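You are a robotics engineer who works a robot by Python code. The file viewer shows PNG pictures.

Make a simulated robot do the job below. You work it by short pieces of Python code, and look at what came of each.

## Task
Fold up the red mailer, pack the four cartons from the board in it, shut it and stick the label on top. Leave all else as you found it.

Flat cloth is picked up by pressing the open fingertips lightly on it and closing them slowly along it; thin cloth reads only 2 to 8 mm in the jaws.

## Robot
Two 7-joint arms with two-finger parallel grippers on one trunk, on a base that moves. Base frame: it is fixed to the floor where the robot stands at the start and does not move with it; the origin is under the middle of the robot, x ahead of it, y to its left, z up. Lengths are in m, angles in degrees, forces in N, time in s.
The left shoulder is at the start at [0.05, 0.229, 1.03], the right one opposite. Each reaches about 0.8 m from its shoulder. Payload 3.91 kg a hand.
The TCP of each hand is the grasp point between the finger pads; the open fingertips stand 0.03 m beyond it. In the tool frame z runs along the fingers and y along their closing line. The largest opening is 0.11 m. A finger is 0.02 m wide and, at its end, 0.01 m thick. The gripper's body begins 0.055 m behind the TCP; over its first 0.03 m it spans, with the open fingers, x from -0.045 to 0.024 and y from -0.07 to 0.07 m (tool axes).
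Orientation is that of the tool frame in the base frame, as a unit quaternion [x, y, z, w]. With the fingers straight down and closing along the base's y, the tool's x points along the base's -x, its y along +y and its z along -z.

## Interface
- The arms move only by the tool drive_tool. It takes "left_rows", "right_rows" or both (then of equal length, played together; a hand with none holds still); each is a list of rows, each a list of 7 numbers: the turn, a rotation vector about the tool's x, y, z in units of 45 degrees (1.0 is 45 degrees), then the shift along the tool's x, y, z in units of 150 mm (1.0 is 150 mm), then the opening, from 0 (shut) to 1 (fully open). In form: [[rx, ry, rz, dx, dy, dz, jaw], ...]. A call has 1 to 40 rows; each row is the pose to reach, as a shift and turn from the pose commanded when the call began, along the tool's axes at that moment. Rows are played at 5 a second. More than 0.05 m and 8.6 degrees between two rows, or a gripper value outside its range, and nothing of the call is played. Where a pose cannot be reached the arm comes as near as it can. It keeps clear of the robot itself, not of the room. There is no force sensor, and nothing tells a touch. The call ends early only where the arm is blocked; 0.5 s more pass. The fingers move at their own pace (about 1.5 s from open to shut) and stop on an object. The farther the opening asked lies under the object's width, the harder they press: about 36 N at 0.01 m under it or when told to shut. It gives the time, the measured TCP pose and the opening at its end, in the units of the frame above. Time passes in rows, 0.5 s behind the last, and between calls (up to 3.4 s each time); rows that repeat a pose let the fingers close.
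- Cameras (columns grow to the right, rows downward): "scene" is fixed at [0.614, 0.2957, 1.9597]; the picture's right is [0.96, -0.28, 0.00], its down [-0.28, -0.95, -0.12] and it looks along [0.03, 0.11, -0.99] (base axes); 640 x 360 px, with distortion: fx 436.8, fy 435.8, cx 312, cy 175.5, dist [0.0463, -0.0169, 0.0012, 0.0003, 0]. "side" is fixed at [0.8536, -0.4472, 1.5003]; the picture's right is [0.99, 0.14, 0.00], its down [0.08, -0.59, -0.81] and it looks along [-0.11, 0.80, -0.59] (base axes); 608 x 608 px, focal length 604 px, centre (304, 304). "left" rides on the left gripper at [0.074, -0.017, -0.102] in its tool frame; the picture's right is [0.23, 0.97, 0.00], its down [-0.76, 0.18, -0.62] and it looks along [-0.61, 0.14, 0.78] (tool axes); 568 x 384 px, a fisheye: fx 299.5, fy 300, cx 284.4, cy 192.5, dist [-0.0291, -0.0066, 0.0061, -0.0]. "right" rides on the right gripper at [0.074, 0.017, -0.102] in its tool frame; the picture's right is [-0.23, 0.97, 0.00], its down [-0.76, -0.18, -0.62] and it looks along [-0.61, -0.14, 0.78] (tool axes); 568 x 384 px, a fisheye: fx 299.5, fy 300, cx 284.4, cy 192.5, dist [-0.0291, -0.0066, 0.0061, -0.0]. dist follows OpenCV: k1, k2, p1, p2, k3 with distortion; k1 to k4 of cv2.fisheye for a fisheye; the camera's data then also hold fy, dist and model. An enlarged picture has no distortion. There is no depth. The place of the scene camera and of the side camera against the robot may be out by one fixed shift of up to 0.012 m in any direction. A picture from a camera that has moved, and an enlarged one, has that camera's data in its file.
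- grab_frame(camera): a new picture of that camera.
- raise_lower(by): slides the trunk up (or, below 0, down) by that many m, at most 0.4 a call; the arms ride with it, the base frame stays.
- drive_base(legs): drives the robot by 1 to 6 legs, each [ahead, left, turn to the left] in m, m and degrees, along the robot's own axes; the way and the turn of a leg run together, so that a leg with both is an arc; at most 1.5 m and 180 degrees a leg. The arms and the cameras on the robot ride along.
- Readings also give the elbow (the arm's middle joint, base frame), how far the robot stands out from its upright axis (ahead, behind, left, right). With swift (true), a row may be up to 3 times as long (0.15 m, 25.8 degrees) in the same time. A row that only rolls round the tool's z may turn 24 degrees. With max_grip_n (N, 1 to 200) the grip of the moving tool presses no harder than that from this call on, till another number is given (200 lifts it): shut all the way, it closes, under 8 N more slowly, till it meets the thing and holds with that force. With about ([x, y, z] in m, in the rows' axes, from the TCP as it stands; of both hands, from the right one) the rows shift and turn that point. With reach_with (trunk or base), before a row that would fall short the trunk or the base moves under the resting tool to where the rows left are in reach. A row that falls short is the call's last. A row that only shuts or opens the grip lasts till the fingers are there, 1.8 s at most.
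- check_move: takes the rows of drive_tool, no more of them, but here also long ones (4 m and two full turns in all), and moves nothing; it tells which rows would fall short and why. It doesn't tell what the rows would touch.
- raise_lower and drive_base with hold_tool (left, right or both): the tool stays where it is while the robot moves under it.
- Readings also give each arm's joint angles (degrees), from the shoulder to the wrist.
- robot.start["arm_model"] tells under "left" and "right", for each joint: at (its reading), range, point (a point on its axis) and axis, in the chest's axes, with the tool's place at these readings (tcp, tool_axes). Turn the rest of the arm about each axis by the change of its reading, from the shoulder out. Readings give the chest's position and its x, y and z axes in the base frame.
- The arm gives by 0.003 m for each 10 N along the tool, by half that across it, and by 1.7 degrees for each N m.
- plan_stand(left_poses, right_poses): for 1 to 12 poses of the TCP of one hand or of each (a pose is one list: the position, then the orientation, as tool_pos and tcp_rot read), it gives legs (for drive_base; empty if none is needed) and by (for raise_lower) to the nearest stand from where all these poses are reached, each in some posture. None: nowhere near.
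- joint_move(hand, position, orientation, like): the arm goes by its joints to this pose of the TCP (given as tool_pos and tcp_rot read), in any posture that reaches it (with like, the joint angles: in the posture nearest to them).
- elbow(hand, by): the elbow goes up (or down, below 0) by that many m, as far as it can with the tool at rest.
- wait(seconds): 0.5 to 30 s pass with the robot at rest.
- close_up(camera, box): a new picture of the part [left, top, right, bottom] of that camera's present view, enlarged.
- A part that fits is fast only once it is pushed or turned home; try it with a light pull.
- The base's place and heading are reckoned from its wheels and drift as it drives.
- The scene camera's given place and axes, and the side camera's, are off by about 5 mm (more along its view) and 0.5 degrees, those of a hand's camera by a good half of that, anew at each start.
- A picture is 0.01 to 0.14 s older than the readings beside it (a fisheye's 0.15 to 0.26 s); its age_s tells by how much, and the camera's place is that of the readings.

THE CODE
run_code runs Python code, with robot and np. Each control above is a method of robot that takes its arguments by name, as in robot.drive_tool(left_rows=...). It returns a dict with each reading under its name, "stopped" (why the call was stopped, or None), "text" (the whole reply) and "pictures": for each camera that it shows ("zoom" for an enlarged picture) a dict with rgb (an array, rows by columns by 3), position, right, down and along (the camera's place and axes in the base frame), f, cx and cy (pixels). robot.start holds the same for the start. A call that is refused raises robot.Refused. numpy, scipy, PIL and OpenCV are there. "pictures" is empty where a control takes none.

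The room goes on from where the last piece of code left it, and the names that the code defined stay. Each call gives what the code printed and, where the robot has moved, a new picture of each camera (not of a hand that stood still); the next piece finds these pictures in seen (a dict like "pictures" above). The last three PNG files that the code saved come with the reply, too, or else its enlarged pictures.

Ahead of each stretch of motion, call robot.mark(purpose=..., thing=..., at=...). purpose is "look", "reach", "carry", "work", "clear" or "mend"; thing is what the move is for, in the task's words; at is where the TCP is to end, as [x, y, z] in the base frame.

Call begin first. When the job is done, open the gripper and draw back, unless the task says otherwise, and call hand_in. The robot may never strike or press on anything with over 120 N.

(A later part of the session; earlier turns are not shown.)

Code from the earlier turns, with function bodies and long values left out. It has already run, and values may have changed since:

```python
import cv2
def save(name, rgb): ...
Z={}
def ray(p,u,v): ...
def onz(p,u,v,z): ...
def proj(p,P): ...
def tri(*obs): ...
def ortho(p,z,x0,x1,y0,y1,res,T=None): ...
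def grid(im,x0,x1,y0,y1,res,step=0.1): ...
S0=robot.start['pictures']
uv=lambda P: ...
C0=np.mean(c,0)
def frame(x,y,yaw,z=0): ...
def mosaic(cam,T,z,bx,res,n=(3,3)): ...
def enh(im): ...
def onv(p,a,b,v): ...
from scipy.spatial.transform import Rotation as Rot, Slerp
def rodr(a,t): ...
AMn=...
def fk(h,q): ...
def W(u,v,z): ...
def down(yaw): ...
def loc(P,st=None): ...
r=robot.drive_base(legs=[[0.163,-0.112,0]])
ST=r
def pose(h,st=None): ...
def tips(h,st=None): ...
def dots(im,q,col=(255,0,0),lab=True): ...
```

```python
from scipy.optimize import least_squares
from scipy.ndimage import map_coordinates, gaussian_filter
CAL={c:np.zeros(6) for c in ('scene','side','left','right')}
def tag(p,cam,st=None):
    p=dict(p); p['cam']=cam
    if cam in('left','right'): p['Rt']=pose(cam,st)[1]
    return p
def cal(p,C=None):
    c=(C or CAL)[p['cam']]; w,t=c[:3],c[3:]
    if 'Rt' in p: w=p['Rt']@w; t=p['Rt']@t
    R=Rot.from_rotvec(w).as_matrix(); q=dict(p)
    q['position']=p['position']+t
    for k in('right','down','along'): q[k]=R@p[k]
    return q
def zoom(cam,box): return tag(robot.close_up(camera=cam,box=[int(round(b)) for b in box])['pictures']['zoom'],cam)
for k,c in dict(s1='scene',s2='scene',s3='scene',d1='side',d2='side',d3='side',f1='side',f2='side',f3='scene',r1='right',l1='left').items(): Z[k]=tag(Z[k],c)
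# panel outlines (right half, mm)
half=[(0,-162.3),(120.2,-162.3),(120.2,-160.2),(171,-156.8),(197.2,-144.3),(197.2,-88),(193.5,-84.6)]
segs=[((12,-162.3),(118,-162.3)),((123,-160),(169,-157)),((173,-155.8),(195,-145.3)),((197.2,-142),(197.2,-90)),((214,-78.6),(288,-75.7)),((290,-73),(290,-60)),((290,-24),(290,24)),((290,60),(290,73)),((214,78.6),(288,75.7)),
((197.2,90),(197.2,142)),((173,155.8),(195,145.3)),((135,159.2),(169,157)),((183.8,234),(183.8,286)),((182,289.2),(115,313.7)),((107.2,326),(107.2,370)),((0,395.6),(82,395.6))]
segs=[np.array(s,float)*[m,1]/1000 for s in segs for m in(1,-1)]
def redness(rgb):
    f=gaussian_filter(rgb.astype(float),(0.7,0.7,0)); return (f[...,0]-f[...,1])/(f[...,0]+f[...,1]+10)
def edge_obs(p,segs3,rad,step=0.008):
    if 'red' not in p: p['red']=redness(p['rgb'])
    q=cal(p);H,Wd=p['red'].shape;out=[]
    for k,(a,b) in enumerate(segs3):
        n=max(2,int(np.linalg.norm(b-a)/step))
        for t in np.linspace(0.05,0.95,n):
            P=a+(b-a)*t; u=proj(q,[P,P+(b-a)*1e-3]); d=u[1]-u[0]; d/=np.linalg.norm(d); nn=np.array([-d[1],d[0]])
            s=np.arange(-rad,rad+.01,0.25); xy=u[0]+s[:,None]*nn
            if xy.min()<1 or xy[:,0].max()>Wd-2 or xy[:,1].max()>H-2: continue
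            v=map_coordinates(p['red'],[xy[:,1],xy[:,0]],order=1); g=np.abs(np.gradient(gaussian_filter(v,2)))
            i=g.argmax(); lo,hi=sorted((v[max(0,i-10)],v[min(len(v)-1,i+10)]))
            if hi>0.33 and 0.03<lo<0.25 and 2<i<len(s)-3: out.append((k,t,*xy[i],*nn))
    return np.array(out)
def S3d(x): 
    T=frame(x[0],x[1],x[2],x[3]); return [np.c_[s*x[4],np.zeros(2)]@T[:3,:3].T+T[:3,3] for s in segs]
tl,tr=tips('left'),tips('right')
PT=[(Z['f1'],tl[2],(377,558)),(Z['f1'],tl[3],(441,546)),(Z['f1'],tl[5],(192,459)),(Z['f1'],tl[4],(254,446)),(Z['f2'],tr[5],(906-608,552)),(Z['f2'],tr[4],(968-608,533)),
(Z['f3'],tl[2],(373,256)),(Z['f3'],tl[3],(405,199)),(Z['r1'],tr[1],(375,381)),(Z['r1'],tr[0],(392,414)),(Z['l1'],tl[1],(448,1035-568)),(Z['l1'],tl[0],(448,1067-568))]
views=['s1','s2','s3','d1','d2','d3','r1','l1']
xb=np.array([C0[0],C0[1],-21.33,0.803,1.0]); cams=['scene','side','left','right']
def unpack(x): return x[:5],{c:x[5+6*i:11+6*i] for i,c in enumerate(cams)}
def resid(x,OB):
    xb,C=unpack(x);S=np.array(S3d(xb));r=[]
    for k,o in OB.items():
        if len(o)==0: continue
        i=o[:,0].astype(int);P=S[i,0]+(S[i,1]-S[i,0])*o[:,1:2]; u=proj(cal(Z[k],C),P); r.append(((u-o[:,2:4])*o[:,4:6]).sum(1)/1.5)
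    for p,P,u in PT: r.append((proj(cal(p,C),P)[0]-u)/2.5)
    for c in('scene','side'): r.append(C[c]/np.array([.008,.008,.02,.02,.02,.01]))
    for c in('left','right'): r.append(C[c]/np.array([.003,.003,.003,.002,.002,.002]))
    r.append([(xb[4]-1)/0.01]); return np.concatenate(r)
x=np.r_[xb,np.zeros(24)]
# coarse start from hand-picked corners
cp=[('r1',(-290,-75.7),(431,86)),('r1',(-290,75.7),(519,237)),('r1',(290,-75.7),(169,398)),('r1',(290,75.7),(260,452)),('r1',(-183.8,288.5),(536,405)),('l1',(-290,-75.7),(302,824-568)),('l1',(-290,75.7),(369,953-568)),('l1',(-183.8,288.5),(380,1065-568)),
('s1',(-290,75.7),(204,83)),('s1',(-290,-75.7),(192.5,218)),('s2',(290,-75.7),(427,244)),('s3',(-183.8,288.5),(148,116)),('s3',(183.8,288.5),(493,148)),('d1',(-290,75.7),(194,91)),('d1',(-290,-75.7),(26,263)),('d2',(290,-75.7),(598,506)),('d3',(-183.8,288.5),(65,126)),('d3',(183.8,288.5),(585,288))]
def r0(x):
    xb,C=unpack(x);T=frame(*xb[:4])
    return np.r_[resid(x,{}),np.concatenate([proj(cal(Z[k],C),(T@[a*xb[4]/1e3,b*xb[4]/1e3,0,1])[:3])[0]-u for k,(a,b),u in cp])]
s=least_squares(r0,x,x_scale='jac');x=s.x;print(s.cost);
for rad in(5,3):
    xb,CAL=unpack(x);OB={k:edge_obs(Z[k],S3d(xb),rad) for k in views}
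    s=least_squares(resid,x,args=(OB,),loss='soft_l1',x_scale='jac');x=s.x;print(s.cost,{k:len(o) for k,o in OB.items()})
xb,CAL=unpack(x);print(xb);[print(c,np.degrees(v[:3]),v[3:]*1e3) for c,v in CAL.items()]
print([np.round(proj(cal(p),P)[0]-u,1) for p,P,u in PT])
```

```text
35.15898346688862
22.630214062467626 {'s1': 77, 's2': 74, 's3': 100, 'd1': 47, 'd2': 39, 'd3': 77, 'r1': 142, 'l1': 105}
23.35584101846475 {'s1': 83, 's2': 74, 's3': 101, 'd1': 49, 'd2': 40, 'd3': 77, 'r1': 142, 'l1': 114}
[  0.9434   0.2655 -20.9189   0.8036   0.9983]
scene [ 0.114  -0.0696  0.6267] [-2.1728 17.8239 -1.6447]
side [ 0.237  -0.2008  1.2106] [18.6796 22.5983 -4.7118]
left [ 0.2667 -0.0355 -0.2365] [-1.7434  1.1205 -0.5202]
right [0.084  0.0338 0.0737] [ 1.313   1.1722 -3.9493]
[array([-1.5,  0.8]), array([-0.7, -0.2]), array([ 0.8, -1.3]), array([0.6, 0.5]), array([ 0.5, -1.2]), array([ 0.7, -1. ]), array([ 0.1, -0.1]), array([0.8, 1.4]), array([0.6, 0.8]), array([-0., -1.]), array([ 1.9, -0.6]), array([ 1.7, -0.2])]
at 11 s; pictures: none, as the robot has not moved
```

```python
sc0=cal(tag(S0['scene'],'scene')); sd0=cal(tag(S0['side'],'side'))
ZT=0.8005
A=onz(sc0,85,197,ZT);B=onz(sc0,614,317,ZT)
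U=(B-A)[:2];U/=np.linalg.norm(U);V=np.array([-U[1],U[0]]);YAWT=np.degrees(np.arctan2(U[1],U[0]));print(YAWT,uv(A),uv(B))
Uw=np.array([*U,0]);Vw=np.array([*V,0]); TT=frame(0,0,YAWT)
print('edge by hand cams',uv(onz(cal(Z['r1']),27,384,ZT)),uv(onz(cal(Z['r1']),410,0,ZT)),uv(onz(cal(Z['l1']),566,741-568,ZT)),uv(onz(cal(Z['l1']),200,767-568,ZT)))
print('blank',uv(np.array([xb[0],xb[1],xb[3]])),xb[2]-YAWT)
Z['dp_s']=zoom('scene',[250,105,360,180]);Z['dp_d']=zoom('side',[210,225,330,345])
print('robot',uv(np.array(ST['chest position'])),ST['robot x, y, heading'][2]-YAWT)
def chestT(st=None):
    st=st or ST;T=np.eye(4);T[:3,:3]=np.array(st['chest axes']).T;T[:3,3]=st['chest position'];return T
for h,s in(('left',1),('right',-1)):
    p,R,P,Ax=fk(h,np.array(ST[h+'_joint angles']));T=chestT();print(h,'shoulder',uv((T@[0.05,s*.229,0,1])[:3]),(T@[*p,1])[:3]-ST[h+'_tool_pos'],uv(np.array(ST[h+'_tool_pos'])))
st2=cal(tag(Z['st2'],'side'))
print('stove corner',uv(onz(st2,206,511,0.905)),'handle',uv(onz(st2,503,432,0.975)))
save('a.png',Z['dp_s']['rgb'])
```

```text
-28.243513478996025 [-0.2089  0.5197  0.8005] [1.18   0.5197 0.8005]
edge by hand cams [1.1739 0.5187 0.8005] [0.4146 0.5206 0.8005] [0.0744 0.5209 0.8005] [0.5246 0.5177 0.8005]
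blank [0.7054 0.6804 0.8036] 7.3245851771684904
robot [0.2815 0.2426 1.198 ] 73.94351347899602
left shoulder [0.0753 0.354  1.198 ] [0.     0.0001 0.0003] [0.1093 0.7514 1.2058]
right shoulder [0.5154 0.2272 1.198 ] [ 0.001  -0.0007 -0.0006] [0.4537 0.7208 1.1169]
stove corner [0.5999 0.2191 0.905 ] handle [0.7499 0.3479 0.975 ]
at 11 s; pictures: a.png
```

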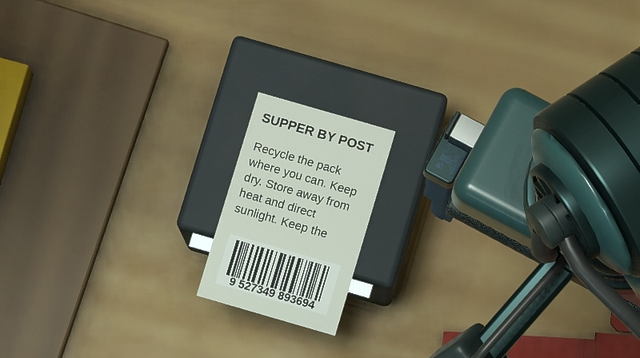

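```python
ps,pd=cal(Z['dp_s']),Z['dp_d']
# side zoom of the start (same box) had these corners
pd=cal(pd)
LBL=[tri((ps,*a),(pd,*b)) for a,b in (((258,92),(276,125)),((396,130),(420,193)),((335,335),(208,323)),((197,296),(62,246)))]
for X,e in LBL: print('label',uv(X),np.round(e,4))
zd=np.mean([X[2] for X,e in LBL])
print('disp',[uv(onz(ps,a,b,zd-0.003)) for a,b in((236,35),(448,93),(392,284),(177,226))], uv(onz(pd,320,466,ZT)),uv(onz(pd,102,354,ZT)),uv(onz(pd,505,346,ZT)))
print('board',[uv(onz(sc0,a/2,b/2,0.806)) for a,b in ((367,171),(546,226),(480,421),(294,362))])
print('wall',[uv(onz(sc0,a/2,b/2,0.8)) for a,b in ((610,28),(1278,160))])
TH=0.003
def mir(P): return [(-x,y) for x,y in P]
ear=[(120.2,84),(193.5,84.6),(197.2,88),(197.2,144.3),(171,156.8),(120.2,160.2)]
dust=[(112.2,164.5),(120,165.5),(135,172),(146,181),(158,194),(170,210),(183.8,232),(183.8,288.5),(112.2,314.5)]
fy=lambda P:[(x,-y) for x,y in P]
rect=lambda a,b,c,d:[(a,c),(b,c),(b,d),(a,d)]
PAN={'base':(None,None,None,rect(-122.7,122.7,-81.5,81.5)),
'front':('base',(0,-81.5),(-1,0),rect(-120.2,120.2,-162.3,-81.5)),
'back':('base',(0,81.5),(1,0),rect(-120.2,120.2,81.5,162.3)),
'lid':('back',(0,162.3),(1,0),rect(-112.2,112.2,162.3,321.5)),
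'tuck':('lid',(0,321.5),(1,0),[(-107.2,321.5),(107.2,321.5),(107.2,373),(101,389),(85,395.6),(-85,395.6),(-101,389),(-107.2,373)])}
for n,m in(('R',1),('L',-1)):
    f=(lambda P:P) if m==1 else mir
    PAN['ef'+n]=('front',(120.2*m,0),(0,-m),f(fy(ear)));PAN['eb'+n]=('back',(120.2*m,0),(0,-m),f(ear))
    PAN['out'+n]=('base',(122.7*m,0),(0,-m),f(rect(122.7,204.6,-82.7,82.7)))
    PAN['sp'+n]=('out'+n,(204.6*m,0),(0,-m),f(rect(204.6,211.2,-79,79)))
    PAN['in'+n]=('sp'+n,(211.2*m,0),(0,-m),f([(211.2,-78.7),(290,-75.7),(290,75.7),(211.2,78.7)]))
    PAN['du'+n]=('lid',(112.2*m,0),(0,-m),f(dust))
def panelT(B):
    # B: dict(u,v,yaw, angles...) -> world transforms; panel frames are at mid thickness
    T0=TT@frame(B['u'],B['v'],B['yaw'],B.get('z',ZT)+TH/2)
    if 'rx' in B or 'ry' in B:
        M=np.eye(4);M[:3,:3]=Rot.from_rotvec(np.radians([B.get('rx',0),B.get('ry',0),0])).as_matrix();T0=T0@M
    out={'base':T0}
    for n,(par,pt,ax,poly) in PAN.items():
        if par is None: continue
        R=rodr(np.array([*ax,0.]),np.radians(B.get(n,0)));p=np.array([*pt,0])/1e3
        M=np.eye(4);M[:3,:3]=R;M[:3,3]=p-R@p;out[n]=out[par]@M
    return out
def app(T,P): return np.asarray(P,float)@T[:3,:3].T+T[:3,3]
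def polys(B,dz=0):
    Ts=panelT(B);return {n:app(Ts[n],np.c_[np.array(PAN[n][3])/1e3,np.full(len(PAN[n][3]),dz)]) for n in PAN}
def wire(p,B,col=(0,255,255),im=None,only=None,sc=1):
    q=cal(p);im=(p['rgb'] if im is None else im).copy()
    if sc!=1: im=cv2.resize(im,None,fx=sc,fy=sc,interpolation=cv2.INTER_CUBIC)
    for n,P in polys(B).items():
        if only and n not in only: continue
        for a,b in zip(P,np.roll(P,-1,0)):
            L=a+(b-a)*np.linspace(0,1,8)[:,None]
            if ((L-q['position'])@q['along']).min()<0.01: continue
            u=(proj(q,L)+0.5)*sc-0.5
            if np.abs(u).max()<5000: cv2.polylines(im,[np.round(u*16).astype(np.int32)],False,col,1,cv2.LINE_AA,4)
    return im
c=uv(np.array([xb[0],xb[1],0]));BOX=dict(u=c[0],v=c[1],yaw=xb[2]-YAWT)
save('a.png',wire(Z['d1'],BOX))
```

```text
label [0.285  0.8122 0.8766] [0.0002 0.0002]
label [0.3606 0.8078 0.8766] [0.0002 0.0002]
label [0.3532 0.6944 0.8758] [0.0002 0.0002]
label [0.2781 0.6987 0.8762] [0.0002 0.0002]
disp [array([0.2661, 0.8406, 0.8733]), array([0.3833, 0.8343, 0.8733]), array([0.3763, 0.7275, 0.8733]), array([0.2589, 0.733 , 0.8733])] [0.3739 0.7291 0.8005] [0.2597 0.7327 0.8005] [0.382  0.8338 0.8005]
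board [array([-0.0333,  0.8689,  0.806 ]), array([0.2206, 0.8475, 0.806 ]), array([0.1961, 0.5722, 0.806 ]), array([-0.061 ,  0.5951,  0.806 ])]
wall [array([0.2426, 1.1437, 0.8   ]), array([1.1616, 1.1497, 0.8   ])]
at 11 s; pictures: a.png
```

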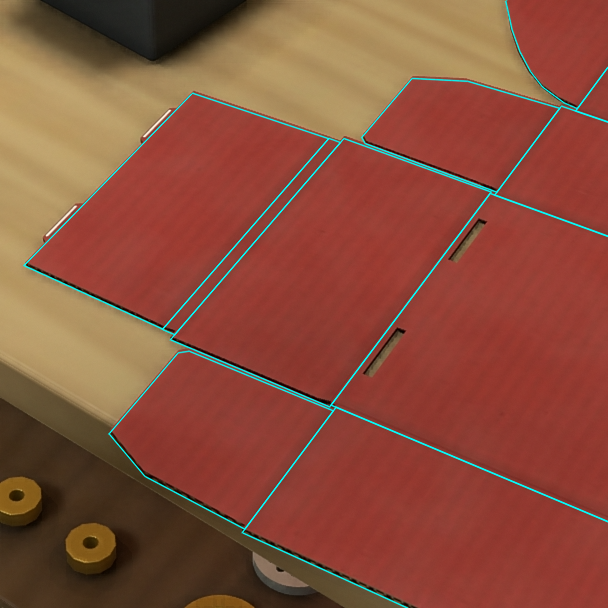

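```python
nrm=lambda v:np.asarray(v,float)/np.linalg.norm(v)
def BT(B=None):
    B=B or BOX; return TT@frame(B['u'],B['v'],B['yaw'],ZT)
def bp(x,y,z,B=None): return app(BT(B),[x,y,z])          # box frame (z from table top) -> world
def inb(P,B=None): return app(np.linalg.inv(BT(B)),P)
def bv(v,B=None): return BT(B)[:3,:3]@np.asarray(v,float)
def Rdy(d,y):
    z=nrm(d);y=np.asarray(y,float);y=nrm(y-z*(y@z));return np.c_[np.cross(y,z),y,z]
def Rx(a): return Rot.from_euler('x',a,degrees=True).as_matrix()
def Ry(a): return Rot.from_euler('y',a,degrees=True).as_matrix()
def Rz(a): return Rot.from_euler('z',a,degrees=True).as_matrix()
RD=Rdy([0,0,-1],[-1,0,0])   # fingers down, closing along X, camera toward the robot
def ori(spin=0,fwd=0,right=0,B=None):
    # spin about the vertical, then fingers pointed toward +Y (fwd) and toward +X (right)
    return BT(B)[:3,:3]@Ry(-right)@Rx(fwd)@Rz(spin)@RD
def ik(h,p,R,q0,T=None,it=60,Wt=None):
    T=chestT() if T is None else T; Ti=np.linalg.inv(T); p=app(Ti,p);R=Ti[:3,:3]@R; q=np.array(q0,float);lo,hi=AMn[h]['rng'].T
    for _ in range(it):
        pp,RR,P,Ax=fk(h,q); e=np.r_[p-pp,0.2*Rot.from_matrix(R@RR.T).as_rotvec()]
        if np.linalg.norm(e)<2e-4: break
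        J=np.r_[np.cross(Ax,pp-P).T,0.2*Ax.T]; m=np.ones(7)
        for _2 in range(3):
            Jm=J*m; dq=Jm.T@np.linalg.solve(Jm@Jm.T+1e-4*np.eye(6),e); dq=np.degrees(dq)
            bad=((q>=hi-.01)&(dq>0))|((q<=lo+.01)&(dq<0))
            if not bad.any(): break
            m[bad]=0
        dq*=min(1,10/max(1e-9,abs(dq).max())); q=np.clip(q+dq,lo,hi)
    pp,RR,P,Ax=fk(h,q)
    return q,np.linalg.norm(p-pp),np.degrees(np.linalg.norm(Rot.from_matrix(R@RR.T).as_rotvec())),app(T,P)
def boxpts(x0,x1,y0,y1,z0,z1,s=0.005):
    g=[np.linspace(a,b,max(2,int(round((b-a)/s))+1)) for a,b in((x0,x1),(y0,y1),(z0,z1))]
    P=np.stack(np.meshgrid(*g,indexing='ij'),-1).reshape(-1,3)
    k=np.zeros(len(P),bool)
    for i in range(3): k|=(P[:,i]==g[i][0])|(P[:,i]==g[i][-1])
    return P[k]
def cyl(r,z0,z1): return np.array([[r*np.cos(a),r*np.sin(a),z] for z in np.arange(z0,z1+1e-6,0.008) for a in np.linspace(0,2*np.pi,28,endpoint=False)])
FING=np.r_[boxpts(-.01,.01,0,.01,.008,.03,.004),boxpts(-.011,.011,0,.0145,-.045,.008,.004),boxpts(-.013,.013,-.002,.016,-.057,-.045)]
BODY=np.r_[boxpts(-.024,.024,-.058,.058,-.108,-.055,.007),boxpts(-.045,-.024,-.016,.016,-.112,-.066,.007),cyl(.04,-.15,-.108),cyl(.052,-.235,-.155)]
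def campts(h):
    s=-1 if h=='left' else 1; c=np.array([.074,.017*s,-.102]);al=np.array([-.61,-.14*s,.78]);rt=np.array([-.23*s,.97,0]);dn=np.cross(al,rt)
    Q=boxpts(-.015,.015,-.015,.015,-.03,0,.0075)@np.array([rt,dn,al])+c
    return np.r_[Q,np.linspace(c-al*.02,[.035,.008*s,-.145],8)]
CAMP={h:campts(h) for h in('left','right')}
def handpts(h,p,R,w):
    return {'f+':(FING+[0,w/2,0])@R.T+p,'f-':((FING+[0,w/2,0])*[1,-1,1])@R.T+p,'body':BODY@R.T+p,'cam':CAMP[h]@R.T+p}
def pdist(P,T,poly):
    Q=app(np.linalg.inv(T),P);a=np.array(poly)/1e3;b=np.roll(a,-1,0);e=b-a;d=Q[:,None,:2]-a
    t=np.clip((d*e).sum(-1)/(e*e).sum(-1),0,1);de=np.linalg.norm(d-t[...,None]*e,axis=-1).min(1)
    cr=e[:,0]*d[...,1]-e[:,1]*d[...,0];ins=(cr>=0).all(1)|(cr<=0).all(1)
    dz=np.abs(Q[:,2])-TH/2
    return np.where(ins,np.maximum(dz,-de),np.hypot(de,np.maximum(dz,0)))
OBST={'table':(-.21,1.18,.52,1.15,.76,ZT),'disp':(.259,.383,.727,.84,ZT,.877),'label':(.278,.36,.694,.81,.874,.878),'stove':(.575,1.2,-.4,.225,0,.92),'pan':(.73,.79,.1,.36,.94,.99),'board':(-.06,.22,.572,.87,ZT,.806),'sheet':(-.13,.29,.89,1.1,ZT,1.12)}
def bdist(P,b):
    Q=app(np.linalg.inv(TT),P);lo=np.array(b[::2]);hi=np.array(b[1::2]);d=np.maximum(lo-Q,Q-hi)
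    return np.where((d<0).all(1),d.max(1),np.linalg.norm(np.maximum(d,0),axis=1))
from scipy.spatial import cKDTree
def clear(h,p,R,w,B=None,lim=0.008,other=None):
    B=B or BOX;Ts=panelT(B);out={};HP=handpts(h,p,R,w)
    for k,P in HP.items():
        for n in PAN:
            d=pdist(P,Ts[n],PAN[n][3]).min()
            if d<lim: out[k+':'+n]=round(d*1e3,1)
        for n,b in OBST.items():
            d=bdist(P,b).min()
            if d<lim: out[k+':'+n]=round(d*1e3,1)
    if other is not None:
        O=np.vstack(list(handpts('left' if h=='right' else 'right',*other).values()));d=cKDTree(O).query(np.vstack(list(HP.values())))[0].min()
        if d<0.04: out['hands']=round(d*1e3,1)
    return {k:float(v) for k,v in out.items()}
CMD={h:(*pose(h),0.11) for h in('left','right')}
def ang(Ra,Rb): return np.degrees(np.linalg.norm(Rot.from_matrix(Ra.T@Rb).as_rotvec()))
def lerp(a,b,t): return (a[0]+(b[0]-a[0])*t, a[1]@Rot.from_rotvec(Rot.from_matrix(a[1].T@b[1]).as_rotvec()*t).as_matrix(), a[2]+(b[2]-a[2])*t)
def path(start,wps,v=0.04,w=8.0,n=None,smooth=0):
    # rows through waypoints at an even pace (v m and w degrees a row); smooth rounds the corners
    K=[start]+list(wps)
    for _ in range(smooth):
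        K=[K[0]]+[lerp(K[i],K[i+1],t) for i in range(len(K)-1) for t in (0.25,0.75)]+[K[-1]]
    c=np.cumsum([0]+[max(np.linalg.norm(b[0]-a[0])/v,ang(a[1],b[1])/w,abs(b[2]-a[2])/0.016,1e-6) for a,b in zip(K,K[1:])])
    n=max(n or 1,int(np.ceil(c[-1]-1e-6)));out=[]
    for s in np.linspace(0,c[-1],n+1)[1:]:
        i=min(np.searchsorted(c,s-1e-9)-1,len(K)-2);i=max(i,0);out.append(lerp(K[i],K[i+1],min(1,(s-c[i])/(c[i+1]-c[i]))))
    return out
def torows(h,P):
    p0,R0,_=CMD[h];return [[*map(float,np.degrees(Rot.from_matrix(R0.T@R).as_rotvec())/45),*map(float,R0.T@(p-p0)/0.15),float(np.clip(w/0.11,0,1))] for p,R,w in P]
def pad(L,R):
    n=max(len(L or []),len(R or []));return [None if not P else list(P)+[P[-1]]*(n-len(P)) for P in(L,R)]
def simq(h,P,q=None,show=3):
    q=np.array(ST[h+'_joint angles'] if q is None else q,float)
    for i,(p,R,w) in enumerate(P):
        q,e,ea,J=ik(h,p,R,q)
        if i%show==0 or i==len(P)-1 or e>0.002: print(h,i,np.round(q).astype(int),'err %.0fmm %.0f'%(e*1e3,ea),'elbow',np.round(uv(J[3]),2))
    return q
def chk(L=None,R=None):
    L,R=pad(L,R);kw={}
    if L: kw['left_rows']=torows('left',L[::max(1,int(np.ceil(len(L)/40)))])
    if R: kw['right_rows']=torows('right',R[::max(1,int(np.ceil(len(R)/40)))])
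    print(robot.check_move(**kw)['text'])
def report():
    for h in('left','right'):
        p,R=pose(h);print(h,'box',np.round(inb(p)*1e3,1),'off',np.round(BT()[:3,:3].T@(p-CMD[h][0])*1e3,1),'%.1fdeg'%ang(R,CMD[h][1]),'w',ST[h+'_gripper_width'],'elbow',np.round(uv(np.array(ST[h+'_elbow'])),3),ST[h+'_joint angles'])
    print('t',ST['clock'],'chest',ST['chest position'],'stopped',ST['stopped'])
def go(L=None,R=None,quiet=False,**kw):
    global ST
    L,R=pad(L,R);n=len(L or R)
    for i in range(0,n,40):
        k=dict(kw)
        if L: k['left_rows']=torows('left',L[i:i+40])
        if R: k['right_rows']=torows('right',R[i:i+40])
        r=robot.drive_tool(**k);ST=r
        for h,P in(('left',L),('right',R)):
            if P: CMD[h]=P[i:i+40][-1]
        extra=[l for l in r['text'].split('\n') if not any(l.startswith(s) for s in('clock','left_','right_','trunk travel','robot x','stands out','chest '))]
        if extra: print('\n'.join(extra))
        if r['stopped']:
            for h in('left','right'):
                if 'commanded pose is now' in r['text']: CMD[h]=(*pose(h),CMD[h][2])
            report();raise RuntimeError('stopped: '+str(r['stopped']))
    if not quiet: report()
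def tipat(P,R,w,off=(0,0,0.03)): return (np.asarray(P)-R@np.array(off,float),R,w)
def mark(pur,thing,P): robot.mark(purpose=pur,thing=thing,at=[round(float(a),4) for a in P[0]])
# plan
B1=dict(u=0.61,v=0.59,yaw=0)
HR=lambda B,z,f=20:tipat(bp(0.04,0.025,z,B),ori(0,f,0,B),0.10,(0.01,0,0.03))
PR=path(CMD['right'],[HR(BOX,0.03)])+path(HR(BOX,0.03),[HR(B1,0)])
simq('right',PR);chk(R=PR)
for sp in(0,180):
    e0=tipat(bp(-0.145,0.118,0.03,B1),ori(sp,0,0,B1),0.11);e1=tipat(bp(-0.12,0.125,0.03,B1),ori(sp,0,0,B1),0.0);e2=(bp(-0.12,0.03,0.05,B1),ori(sp,50,0,B1),0.0)
    mid=(bp(-0.25,0.1,0.2,B1),ori(sp/2-8,0,0,B1),0.11) ; mid2=(mid[0],ori(-sp/2-8,0,0,B1),0.11)
    for m in([mid,mid2] if sp else [mid]):
        PL=path(CMD['left'],[m,e0,e1,e2]);print(sp);simq('left',PL,show=6);chk(L=PL)
```

```text
right 0 [  87   17  -70   80  -98  107 -122] err 0mm 0 elbow [0.67 0.5  1.19]
right 3 [  78   32  -72   88 -105   95 -136] err 0mm 0 elbow [0.73 0.44 1.15]
right 6 [  69   44  -73   88 -110   79 -154] err 0mm 0 elbow [0.77 0.39 1.12]
right 9 [  86   48 -114   77  -90   43 -172] err 1mm 1 elbow [0.79 0.38 1.18]
right 12 [  87   54 -120  100 -114   42 -138] err 0mm 0 elbow [0.8  0.35 1.18]
right 13 [  85   54 -121  107 -123   44 -127] err 0mm 0 elbow [0.8  0.35 1.17]
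every row is in reach
0
left 0 [ 107   54  -80   98  -76  111 -132] err 0mm 0 elbow [-0.1   0.6   1.26]
left 6 [  93   30  -89  100  -87   92 -103] err 0mm 0 elbow [0.02 0.66 1.21]
left 12 [  76   -1  -98   60  -98   77 -101] err 0mm 0 elbow [0.18 0.64 1.12]
left 18 [  76   -6  -97   51  -98   77 -104] err 0mm 0 elbow [0.21 0.62 1.12]
left 24 [  80  -14 -120   82 -134   85  -53] err 0mm 0 elbow [0.24 0.61 1.14]
left 25 [  78  -18 -124   82 -139   91  -47] err 0mm 0 elbow [0.26 0.59 1.13]
left hand would fall short: row 9, 10, 11, 12, 13, 14, 15, 16, 17, 18, 19, 20, 21, 22, 23 (row 9: the arm would meet the other arm; short by 0.022 m and 1.0 degrees; another posture of the arm reaches the last pose; with reach_with the robot looks for a place from which the rows are in reach)
180
left 0 [ 108   54  -81   97  -76  112 -126] err 0mm 0 elbow [-0.1   0.6   1.26]
left 6 [100  41 -88 103 -80  96 -62] err 0mm 0 elbow [-0.04  0.64  1.24]
left 12 [ 92  21 -95  94 -88  85  -4] err 0mm 0 elbow [0.07 0.66 1.21]
left 18 [ 85  11 -99  80 -93  80  41] err 0mm 0 elbow [0.12 0.66 1.17]
left 24 [  78   -1 -100   60  -96   75   80] err 0mm 0 elbow [0.18 0.64 1.13]
left 30 [  77   -7 -100   51  -95   76   76] err 0mm 0 elbow [0.21 0.62 1.13]
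left 36 [  82  -15 -122   82 -132   83  129] err 0mm 0 elbow [0.25 0.61 1.15]
left 37 [  80  -20 -126   82 -136   89  135] err 0mm 0 elbow [0.27 0.59 1.14]
left hand would fall short: row 13, 14, 15, 16, 17, 18, 19, 20, 21, 22, 23, 24, 25, 26, 27, 28, 29, 30, 31, 32, 33, 34, 35 (row 13: the arm would meet the other arm; short by 0.005 m and 2.0 degrees; another posture of the arm reaches the last pose; with reach_with the robot looks for a place from which the rows are in reach)
180
left 0 [ 107   54  -80   97  -76  112 -141] err 0mm 0 elbow [-0.1   0.6   1.26]
left 6 [  94   36  -84  102  -85   97 -169] err 0mm 0 elbow [-0.01  0.65  1.22]
left 7 [  89   32  -81  102  -90   98 -172] err 3mm 2 elbow [0.01 0.66 1.2 ]
left 8 [  96   30  -93  102  -88   89 -172] err 8mm 7 elbow [0.02 0.66 1.22]
left 9 [  93   27  -94  103  -93   87 -172] err 14mm 12 elbow [0.04 0.66 1.21]
left 10 [ 108   21 -114  104  -88   70 -172] err 20mm 18 elbow [0.06 0.65 1.28]
left 11 [ 122   15 -133  106  -87   52 -172] err 50mm 26 elbow [0.09 0.63 1.35]
left 12 [ 128    5 -140  108  -93   34 -172] err 39mm 29 elbow [0.13 0.6  1.38]
left 13 [ 126   -5 -147  109  -97   24 -172] err 33mm 22 elbow [0.18 0.59 1.36]
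left 14 [ 123   -6 -147  108 -105   23 -172] err 35mm 24 elbow [0.19 0.6  1.35]
left 15 [ 121   -7 -147  107 -113   23 -172] err 37mm 25 elbow [0.2  0.6  1.34]
left 16 [ 118   -7 -147  106 -121   22 -172] err 39mm 27 elbow [0.2  0.61 1.33]
left 17 [ 116   -7 -147  105 -130   21 -172] err 42mm 29 elbow [0.2  0.61 1.32]
left 18 [ 112   -6 -147  102 -139   19 -172] err 42mm 32 elbow [0.2  0.62 1.3 ]
left 19 [ 107   -2 -147   97 -154   11 -172] err 34mm 35 elbow [0.18 0.64 1.27]
left 20 [ 103    0 -147   88 -164   -1 -172] err 22mm 36 elbow [0.17 0.65 1.25]
left 21 [ 102    0 -147   88 -164   -2 -172] err 22mm 36 elbow [0.17 0.65 1.25]
left 22 [ 102   -1 -147   87 -164   -2 -172] err 22mm 36 elbow [0.17 0.64 1.25]
left 23 [ 102   -1 -147   86 -164   -3 -172] err 22mm 36 elbow [0.18 0.64 1.25]
left 24 [ 102   -1 -147   85 -164   -3 -172] err 22mm 36 elbow [0.18 0.64 1.25]
left 25 [ 102   -2 -147   85 -164   -3 -172] err 23mm 36 elbow [0.18 0.64 1.25]
left 26 [ 102   -2 -147   84 -164   -4 -172] err 23mm 36 elbow [0.18 0.64 1.25]
left 27 [ 102   -3 -147   86 -164    0 -172] err 23mm 36 elbow [0.18 0.64 1.25]
left 28 [ 109  -11 -147   98 -150   23 -172] err 42mm 33 elbow [0.23 0.61 1.28]
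left 29 [ 113  -20 -147  102 -140   33 -172] err 52mm 29 elbow [0.26 0.58 1.3 ]
left 30 [ 114  -23 -147  103 -138   39 -172] err 46mm 27 elbow [0.27 0.57 1.3 ]
left 31 [ 111  -23 -147  104 -140   46 -172] err 39mm 26 elbow [0.28 0.58 1.28]
left 32 [ 108  -23 -147  105 -142   54 -172] err 39mm 26 elbow [0.28 0.58 1.27]
left 33 [ 103  -23 -147  105 -144   64 -172] err 45mm 27 elbow [0.28 0.58 1.25]
left hand would fall short: row 8, 9, 10, 11, 12, 13, 14, 15, 16, 17, 18, 19, 20, 21, 22, 23, 24, 25, 26, 27, 28, 29, 30, 31, 32, 33, 34 (row 8: joint 7 at its end (1 is at the shoulder); short by 0.01 m and 3.0 degrees; another posture of the arm reaches the last pose; with reach_with the robot looks for a place from which the rows are in reach)
at 11 s; pictures: scene, side
```

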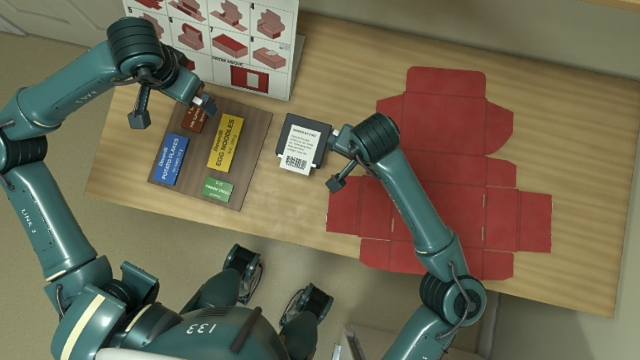

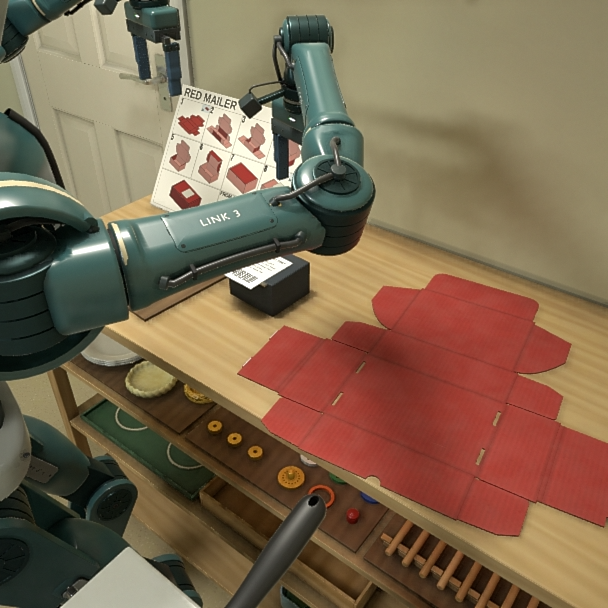

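```python
HR=lambda B,z,x=0.035,y=0.0,w=0.09:tipat(bp(x,y,z,B),ori(90,0,0,B),w)
PR=path(CMD['right'],[HR(BOX,0.10),HR(BOX,0.02)],smooth=1)
PL=path(CMD['left'],[tipat(bp(-0.2,0.07,0.16,B1),ori(0,0,0,B1),0.11)],n=len(PR))
simq('right',PR);chk(PL,PR)
mark('reach','red mailer',PR[-1]);go(PL,PR)
```

```text
right 0 [  89   15  -69   77  -96  109 -127] err 0mm 0 elbow [0.66 0.5  1.2 ]
right 3 [  85   24  -71   82  -98  106 -156] err 0mm 0 elbow [0.7  0.48 1.18]
right 5 [  89   32  -82   85  -93   97 -172] err 3mm 3 elbow [0.73 0.45 1.19]
right 6 [  99   36  -99   90  -87   85 -172] err 12mm 10 elbow [0.75 0.43 1.23]
right 7 [  97   38 -100   96  -95   83 -172] err 23mm 16 elbow [0.76 0.42 1.23]
right 8 [ 112   38 -123  102  -95   67 -172] err 21mm 23 elbow [0.75 0.41 1.28]
right 9 [ 124   28 -147  107  -95   44 -172] err 39mm 25 elbow [0.71 0.42 1.34]
right 10 [ 121   31 -147  108 -106   44 -172] err 45mm 28 elbow [0.73 0.42 1.32]
right 11 [ 117   34 -147  109 -117   43 -172] err 50mm 32 elbow [0.74 0.41 1.3 ]
right 12 [ 113   37 -147  108 -128   42 -172] err 55mm 36 elbow [0.75 0.41 1.28]
right 13 [ 108   41 -147  105 -142   36 -172] err 58mm 40 elbow [0.77 0.4  1.25]
right 14 [  99   47 -147   92 -164   10 -172] err 50mm 40 elbow [0.79 0.38 1.22]
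right 15 [  95   45 -147   86 -164    7 -172] err 43mm 37 elbow [0.78 0.39 1.2 ]
right hand would fall short: row 6, 7, 8, 9, 10, 11, 12, 13, 14, 15, 16 (row 6: joint 7 at its end (1 is at the shoulder); short by 0.007 m and 2.0 degrees; another posture of the arm reaches the last pose; with reach_with the robot looks for a place from which the rows are in reach)
right hand out of reach, approached as far as the arm can: row 6 (row 6: joint 7 at its end (1 is at the shoulder); short by 0.007 m and 2.0 degrees)
left joints allow a turn about the tool's z of: [60.0, -300.0]
right joints allow a turn about the tool's z of: [340.0, 0.0]
left box [-473.5   97.2  322.6] off [-177.9   79.7  132.6] 10.1deg w 0.1102 elbow [-0.059  0.623  1.267] [107.5, 45.0, -90.9, 103.8, -75.4, 98.3, -114.2]
right box [-133.    42.7  241.6] off [-168.    42.7  191.6] 68.6deg w 0.1023 elbow [0.727 0.453 1.184] [86.9, 30.6, -78.9, 83.2, -93.7, 98.8, -172.7]
t 12.9 chest [0.3632, 0.0801, 1.1964] stopped None
at 13 s; pictures: scene, right, left, side
```

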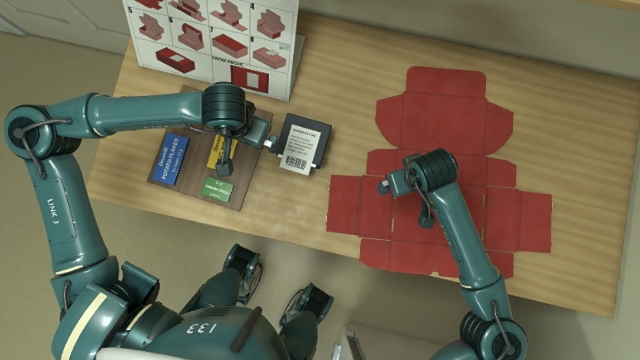

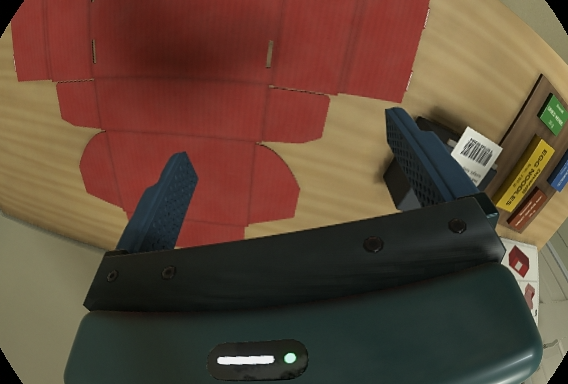

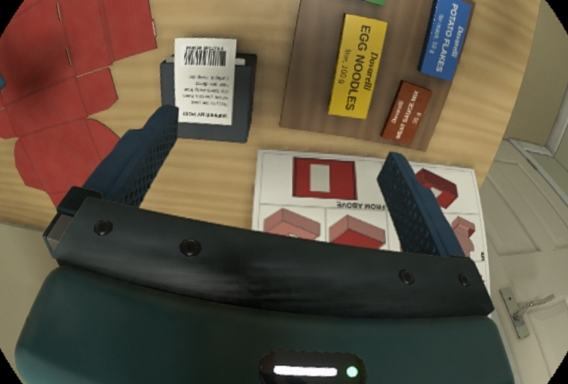

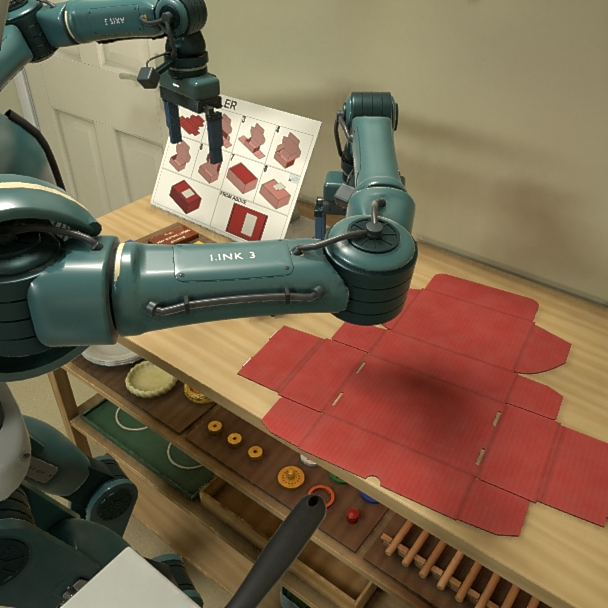

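```python
def sync():
    for h in('left','right'): CMD[h]=(*pose(h),CMD[h][2])
sync()
def chk(L=None,R=None):
    L,R=pad(L,R);kw={};n=len(L or R);idx=sorted(set(np.linspace(0,n-1,min(n,40)).round().astype(int)))
    if L: kw['left_rows']=torows('left',[L[i] for i in idx])
    if R: kw['right_rows']=torows('right',[R[i] for i in idx])
    t=robot.check_move(**kw)['text']
    if t!='every row is in reach': print(t)
    return t=='every row is in reach'
_go=go
def go(L=None,R=None,force=False,**kw):
    if not force: assert chk(L,R),'not in reach'
    _go(L,R,**kw)
HR=lambda B,z,x=0.04,y=0.01,w=0.10:tipat(bp(x,y,z,B),ori(-10,0,0,B),w)
PR=path(CMD['right'],[HR(BOX,0.08),HR(BOX,0.015)],smooth=1)
PL=path(CMD['left'],[tipat(bp(-0.2,0.07,0.16,B1),ori(0,0,0,B1),0.11)],n=len(PR))
simq('right',PR)
mark('reach','red mailer',PR[-1]);go(PL,PR)
```

```text
right 0 [  85   34  -80   83  -95   97 -171] err 0mm 0 elbow [0.74 0.44 1.17]
right 3 [  78   41  -81   75  -99   88 -169] err 0mm 0 elbow [0.77 0.41 1.15]
right 6 [  69   39  -83   61 -101   77 -171] err 0mm 0 elbow [0.76 0.4  1.11]
left joints allow a turn about the tool's z of: [80.0, -260.0]
right joints allow a turn about the tool's z of: [350.0, 0.0]
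left box [-295.9   17.6  193. ] off [-0.3  0.1  3. ] 0.4deg w 0.1102 elbow [0.11  0.662 1.217] [94.6, 13.2, -98.0, 91.7, -85.7, 82.6, -85.9]
right box [37.6 10.8 44.7] off [-2.4  0.8 -0.3] 0.4deg w 0.1001 elbow [0.753 0.406 1.113] [69.8, 39.4, -84.6, 61.3, -100.3, 76.2, -170.6]
t 14.9 chest [0.3623, 0.0802, 1.1973] stopped None
at 15 s; pictures: scene, right, left, side
```

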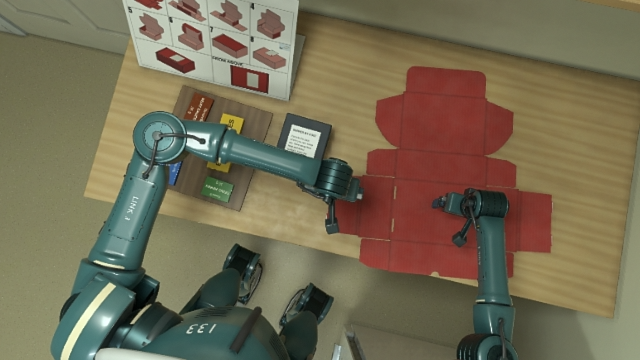

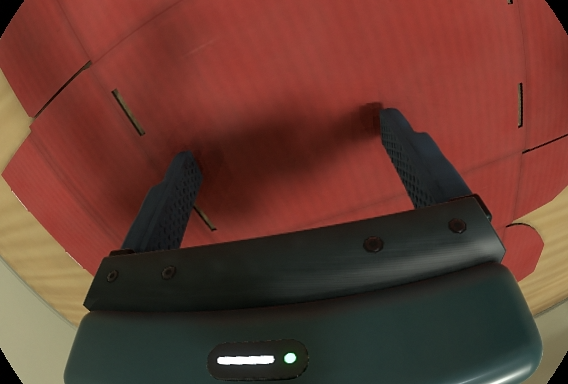

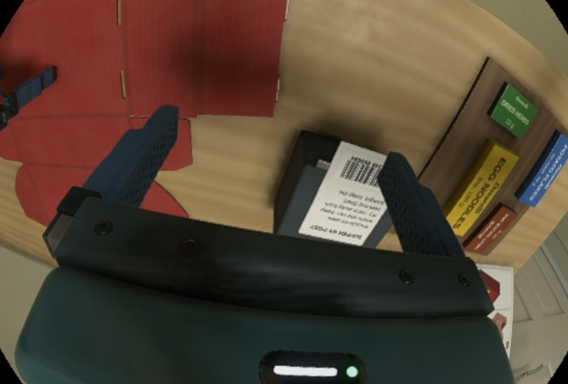

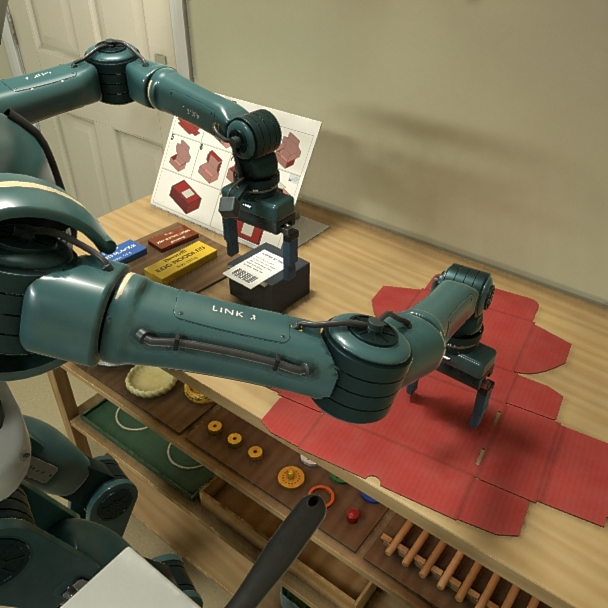

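```python
def settle():
    global ST
    ST=robot.wait(seconds=0.5)
settle();report();sync()
PR=path(CMD['right'],[HR(BOX,-0.0005)],v=0.006)
mark('work','red mailer',PR[-1]);go(R=PR);settle();report()
```

```text
left box [-295.7   17.7  193.3] off [-0.1  0.3  3.3] 0.3deg w 0.1102 elbow [0.11  0.663 1.217] [94.6, 13.3, -98.0, 91.8, -85.7, 82.6, -85.9]
right box [37.7 10.8 44.6] off [-2.3  0.8 -0.4] 0.2deg w 0.1001 elbow [0.753 0.406 1.113] [69.8, 39.4, -84.7, 61.4, -100.4, 76.1, -170.6]
t 15.4 chest [0.3626, 0.0802, 1.1973] stopped None
right joints allow a turn about the tool's z of: [350.0, 0.0]
left box [-295.9   17.4  193.5] off [-0.2 -0.3  0.2] 0.1deg w 0.1102 elbow [0.11  0.663 1.217] [94.6, 13.3, -98.0, 91.8, -85.7, 82.6, -85.9]
right box [41.5  8.8 31.9] off [ 1.5 -1.2  2.4] 0.2deg w 0.1 elbow [0.752 0.406 1.104] [68.7, 38.4, -84.7, 58.9, -100.3, 74.7, -172.1]
t 16.4 chest [0.3622, 0.08, 1.1974] stopped None
left box [-296.    17.3  193.3] off [-0.3 -0.4  0. ] 0.1deg w 0.1102 elbow [0.11  0.663 1.217] [94.6, 13.3, -98.0, 91.8, -85.7, 82.6, -85.9]
right box [41.5  8.8 31.9] off [ 1.5 -1.2  2.4] 0.2deg w 0.1 elbow [0.752 0.406 1.104] [68.7, 38.5, -84.7, 59.0, -100.3, 74.7, -172.1]
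t 16.9 chest [0.3622, 0.08, 1.1973] stopped None
at 17 s; pictures: scene, right, side
```

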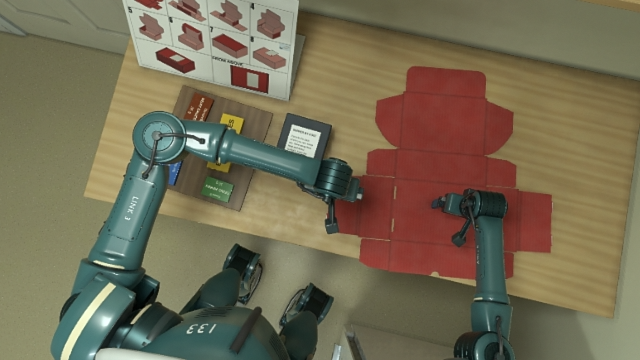

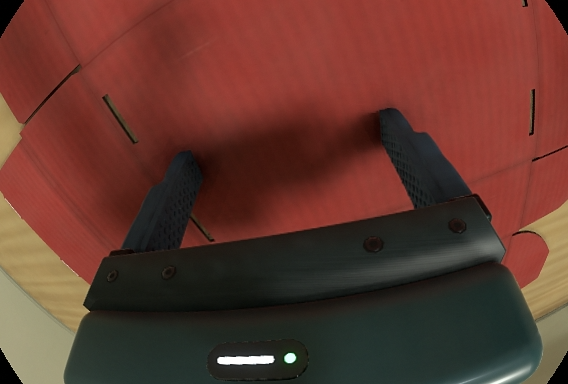

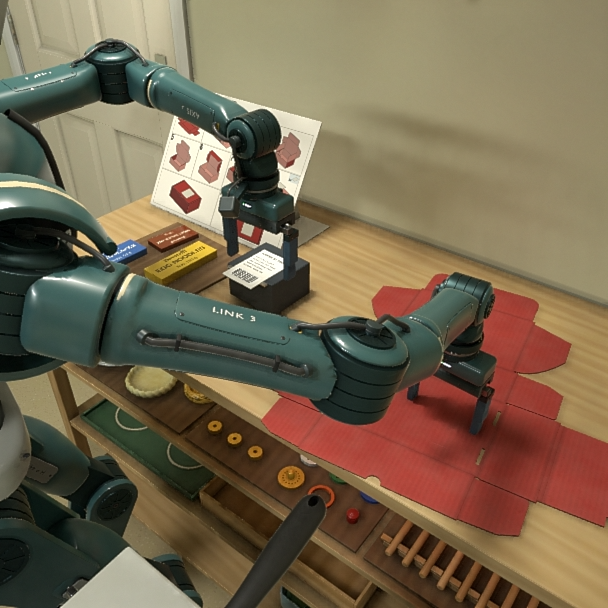

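```python
ZT=0.800; OBST['table']=(-.21,1.18,.52,1.15,.76,ZT)
Bs=[{k:BOX[k]+(B1[k]-BOX[k])*t for k in B1} for t in (0.06,0.18,0.35,0.55,0.75,0.9,0.97,1)]
PR=[HR(B,0.0) for B in Bs]
simq('right',PR)
mark('carry','red mailer',PR[-1]);go(R=PR)
BOX=dict(B1)
def pics(*cams):
    return [tag(robot.grab_frame(camera=c)['pictures'][c],c) for c in cams]
a,b=pics('scene','left');save('a.png',wire(a,BOX,sc=2));save('b.png',wire(b,BOX,sc=2));report()
```

```text
right 0 [  68   39  -85   62 -101   74 -170] err 0mm 0 elbow [0.75 0.4  1.11]
right 3 [  66   47  -86   82 -105   74 -152] err 0mm 0 elbow [0.78 0.37 1.11]
right 6 [  64   51  -88   96 -108   74 -139] err 0mm 0 elbow [0.79 0.35 1.11]
right 7 [  64   51  -88   97 -109   75 -138] err 0mm 0 elbow [0.79 0.35 1.11]
right joints allow a turn about the tool's z of: [350.0, -30.0]
left box [-295.9   17.4  193.7] off [-0.2 -0.3 -0.1] 0.0deg w 0.1102 elbow [0.11  0.663 1.217] [94.6, 13.3, -98.0, 91.8, -85.7, 82.6, -85.9]
right box [-63.2 -72.8  33.3] off [ 2.  -0.2  3.3] 0.3deg w 0.1 elbow [0.789 0.344 1.108] [64.1, 51.3, -87.1, 97.2, -108.8, 74.8, -138.1]
t 18.8 chest [0.3623, 0.0801, 1.1973] stopped None
left box [-200.3   69.9  193.7] off [-0.2 -0.3 -0.1] 0.0deg w 0.1102 elbow [0.11  0.663 1.217] [94.6, 13.3, -98.0, 91.8, -85.7, 82.6, -85.9]
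right box [42.  10.1 33.3] off [2.  0.1 3.3] 0.3deg w 0.1 elbow [0.789 0.344 1.108] [64.1, 51.3, -87.1, 97.2, -108.8, 74.8, -138.1]
t 18.8 chest [0.3623, 0.0801, 1.1973] stopped None
at 19 s; pictures: scene, right, side, a.png, b.png
```

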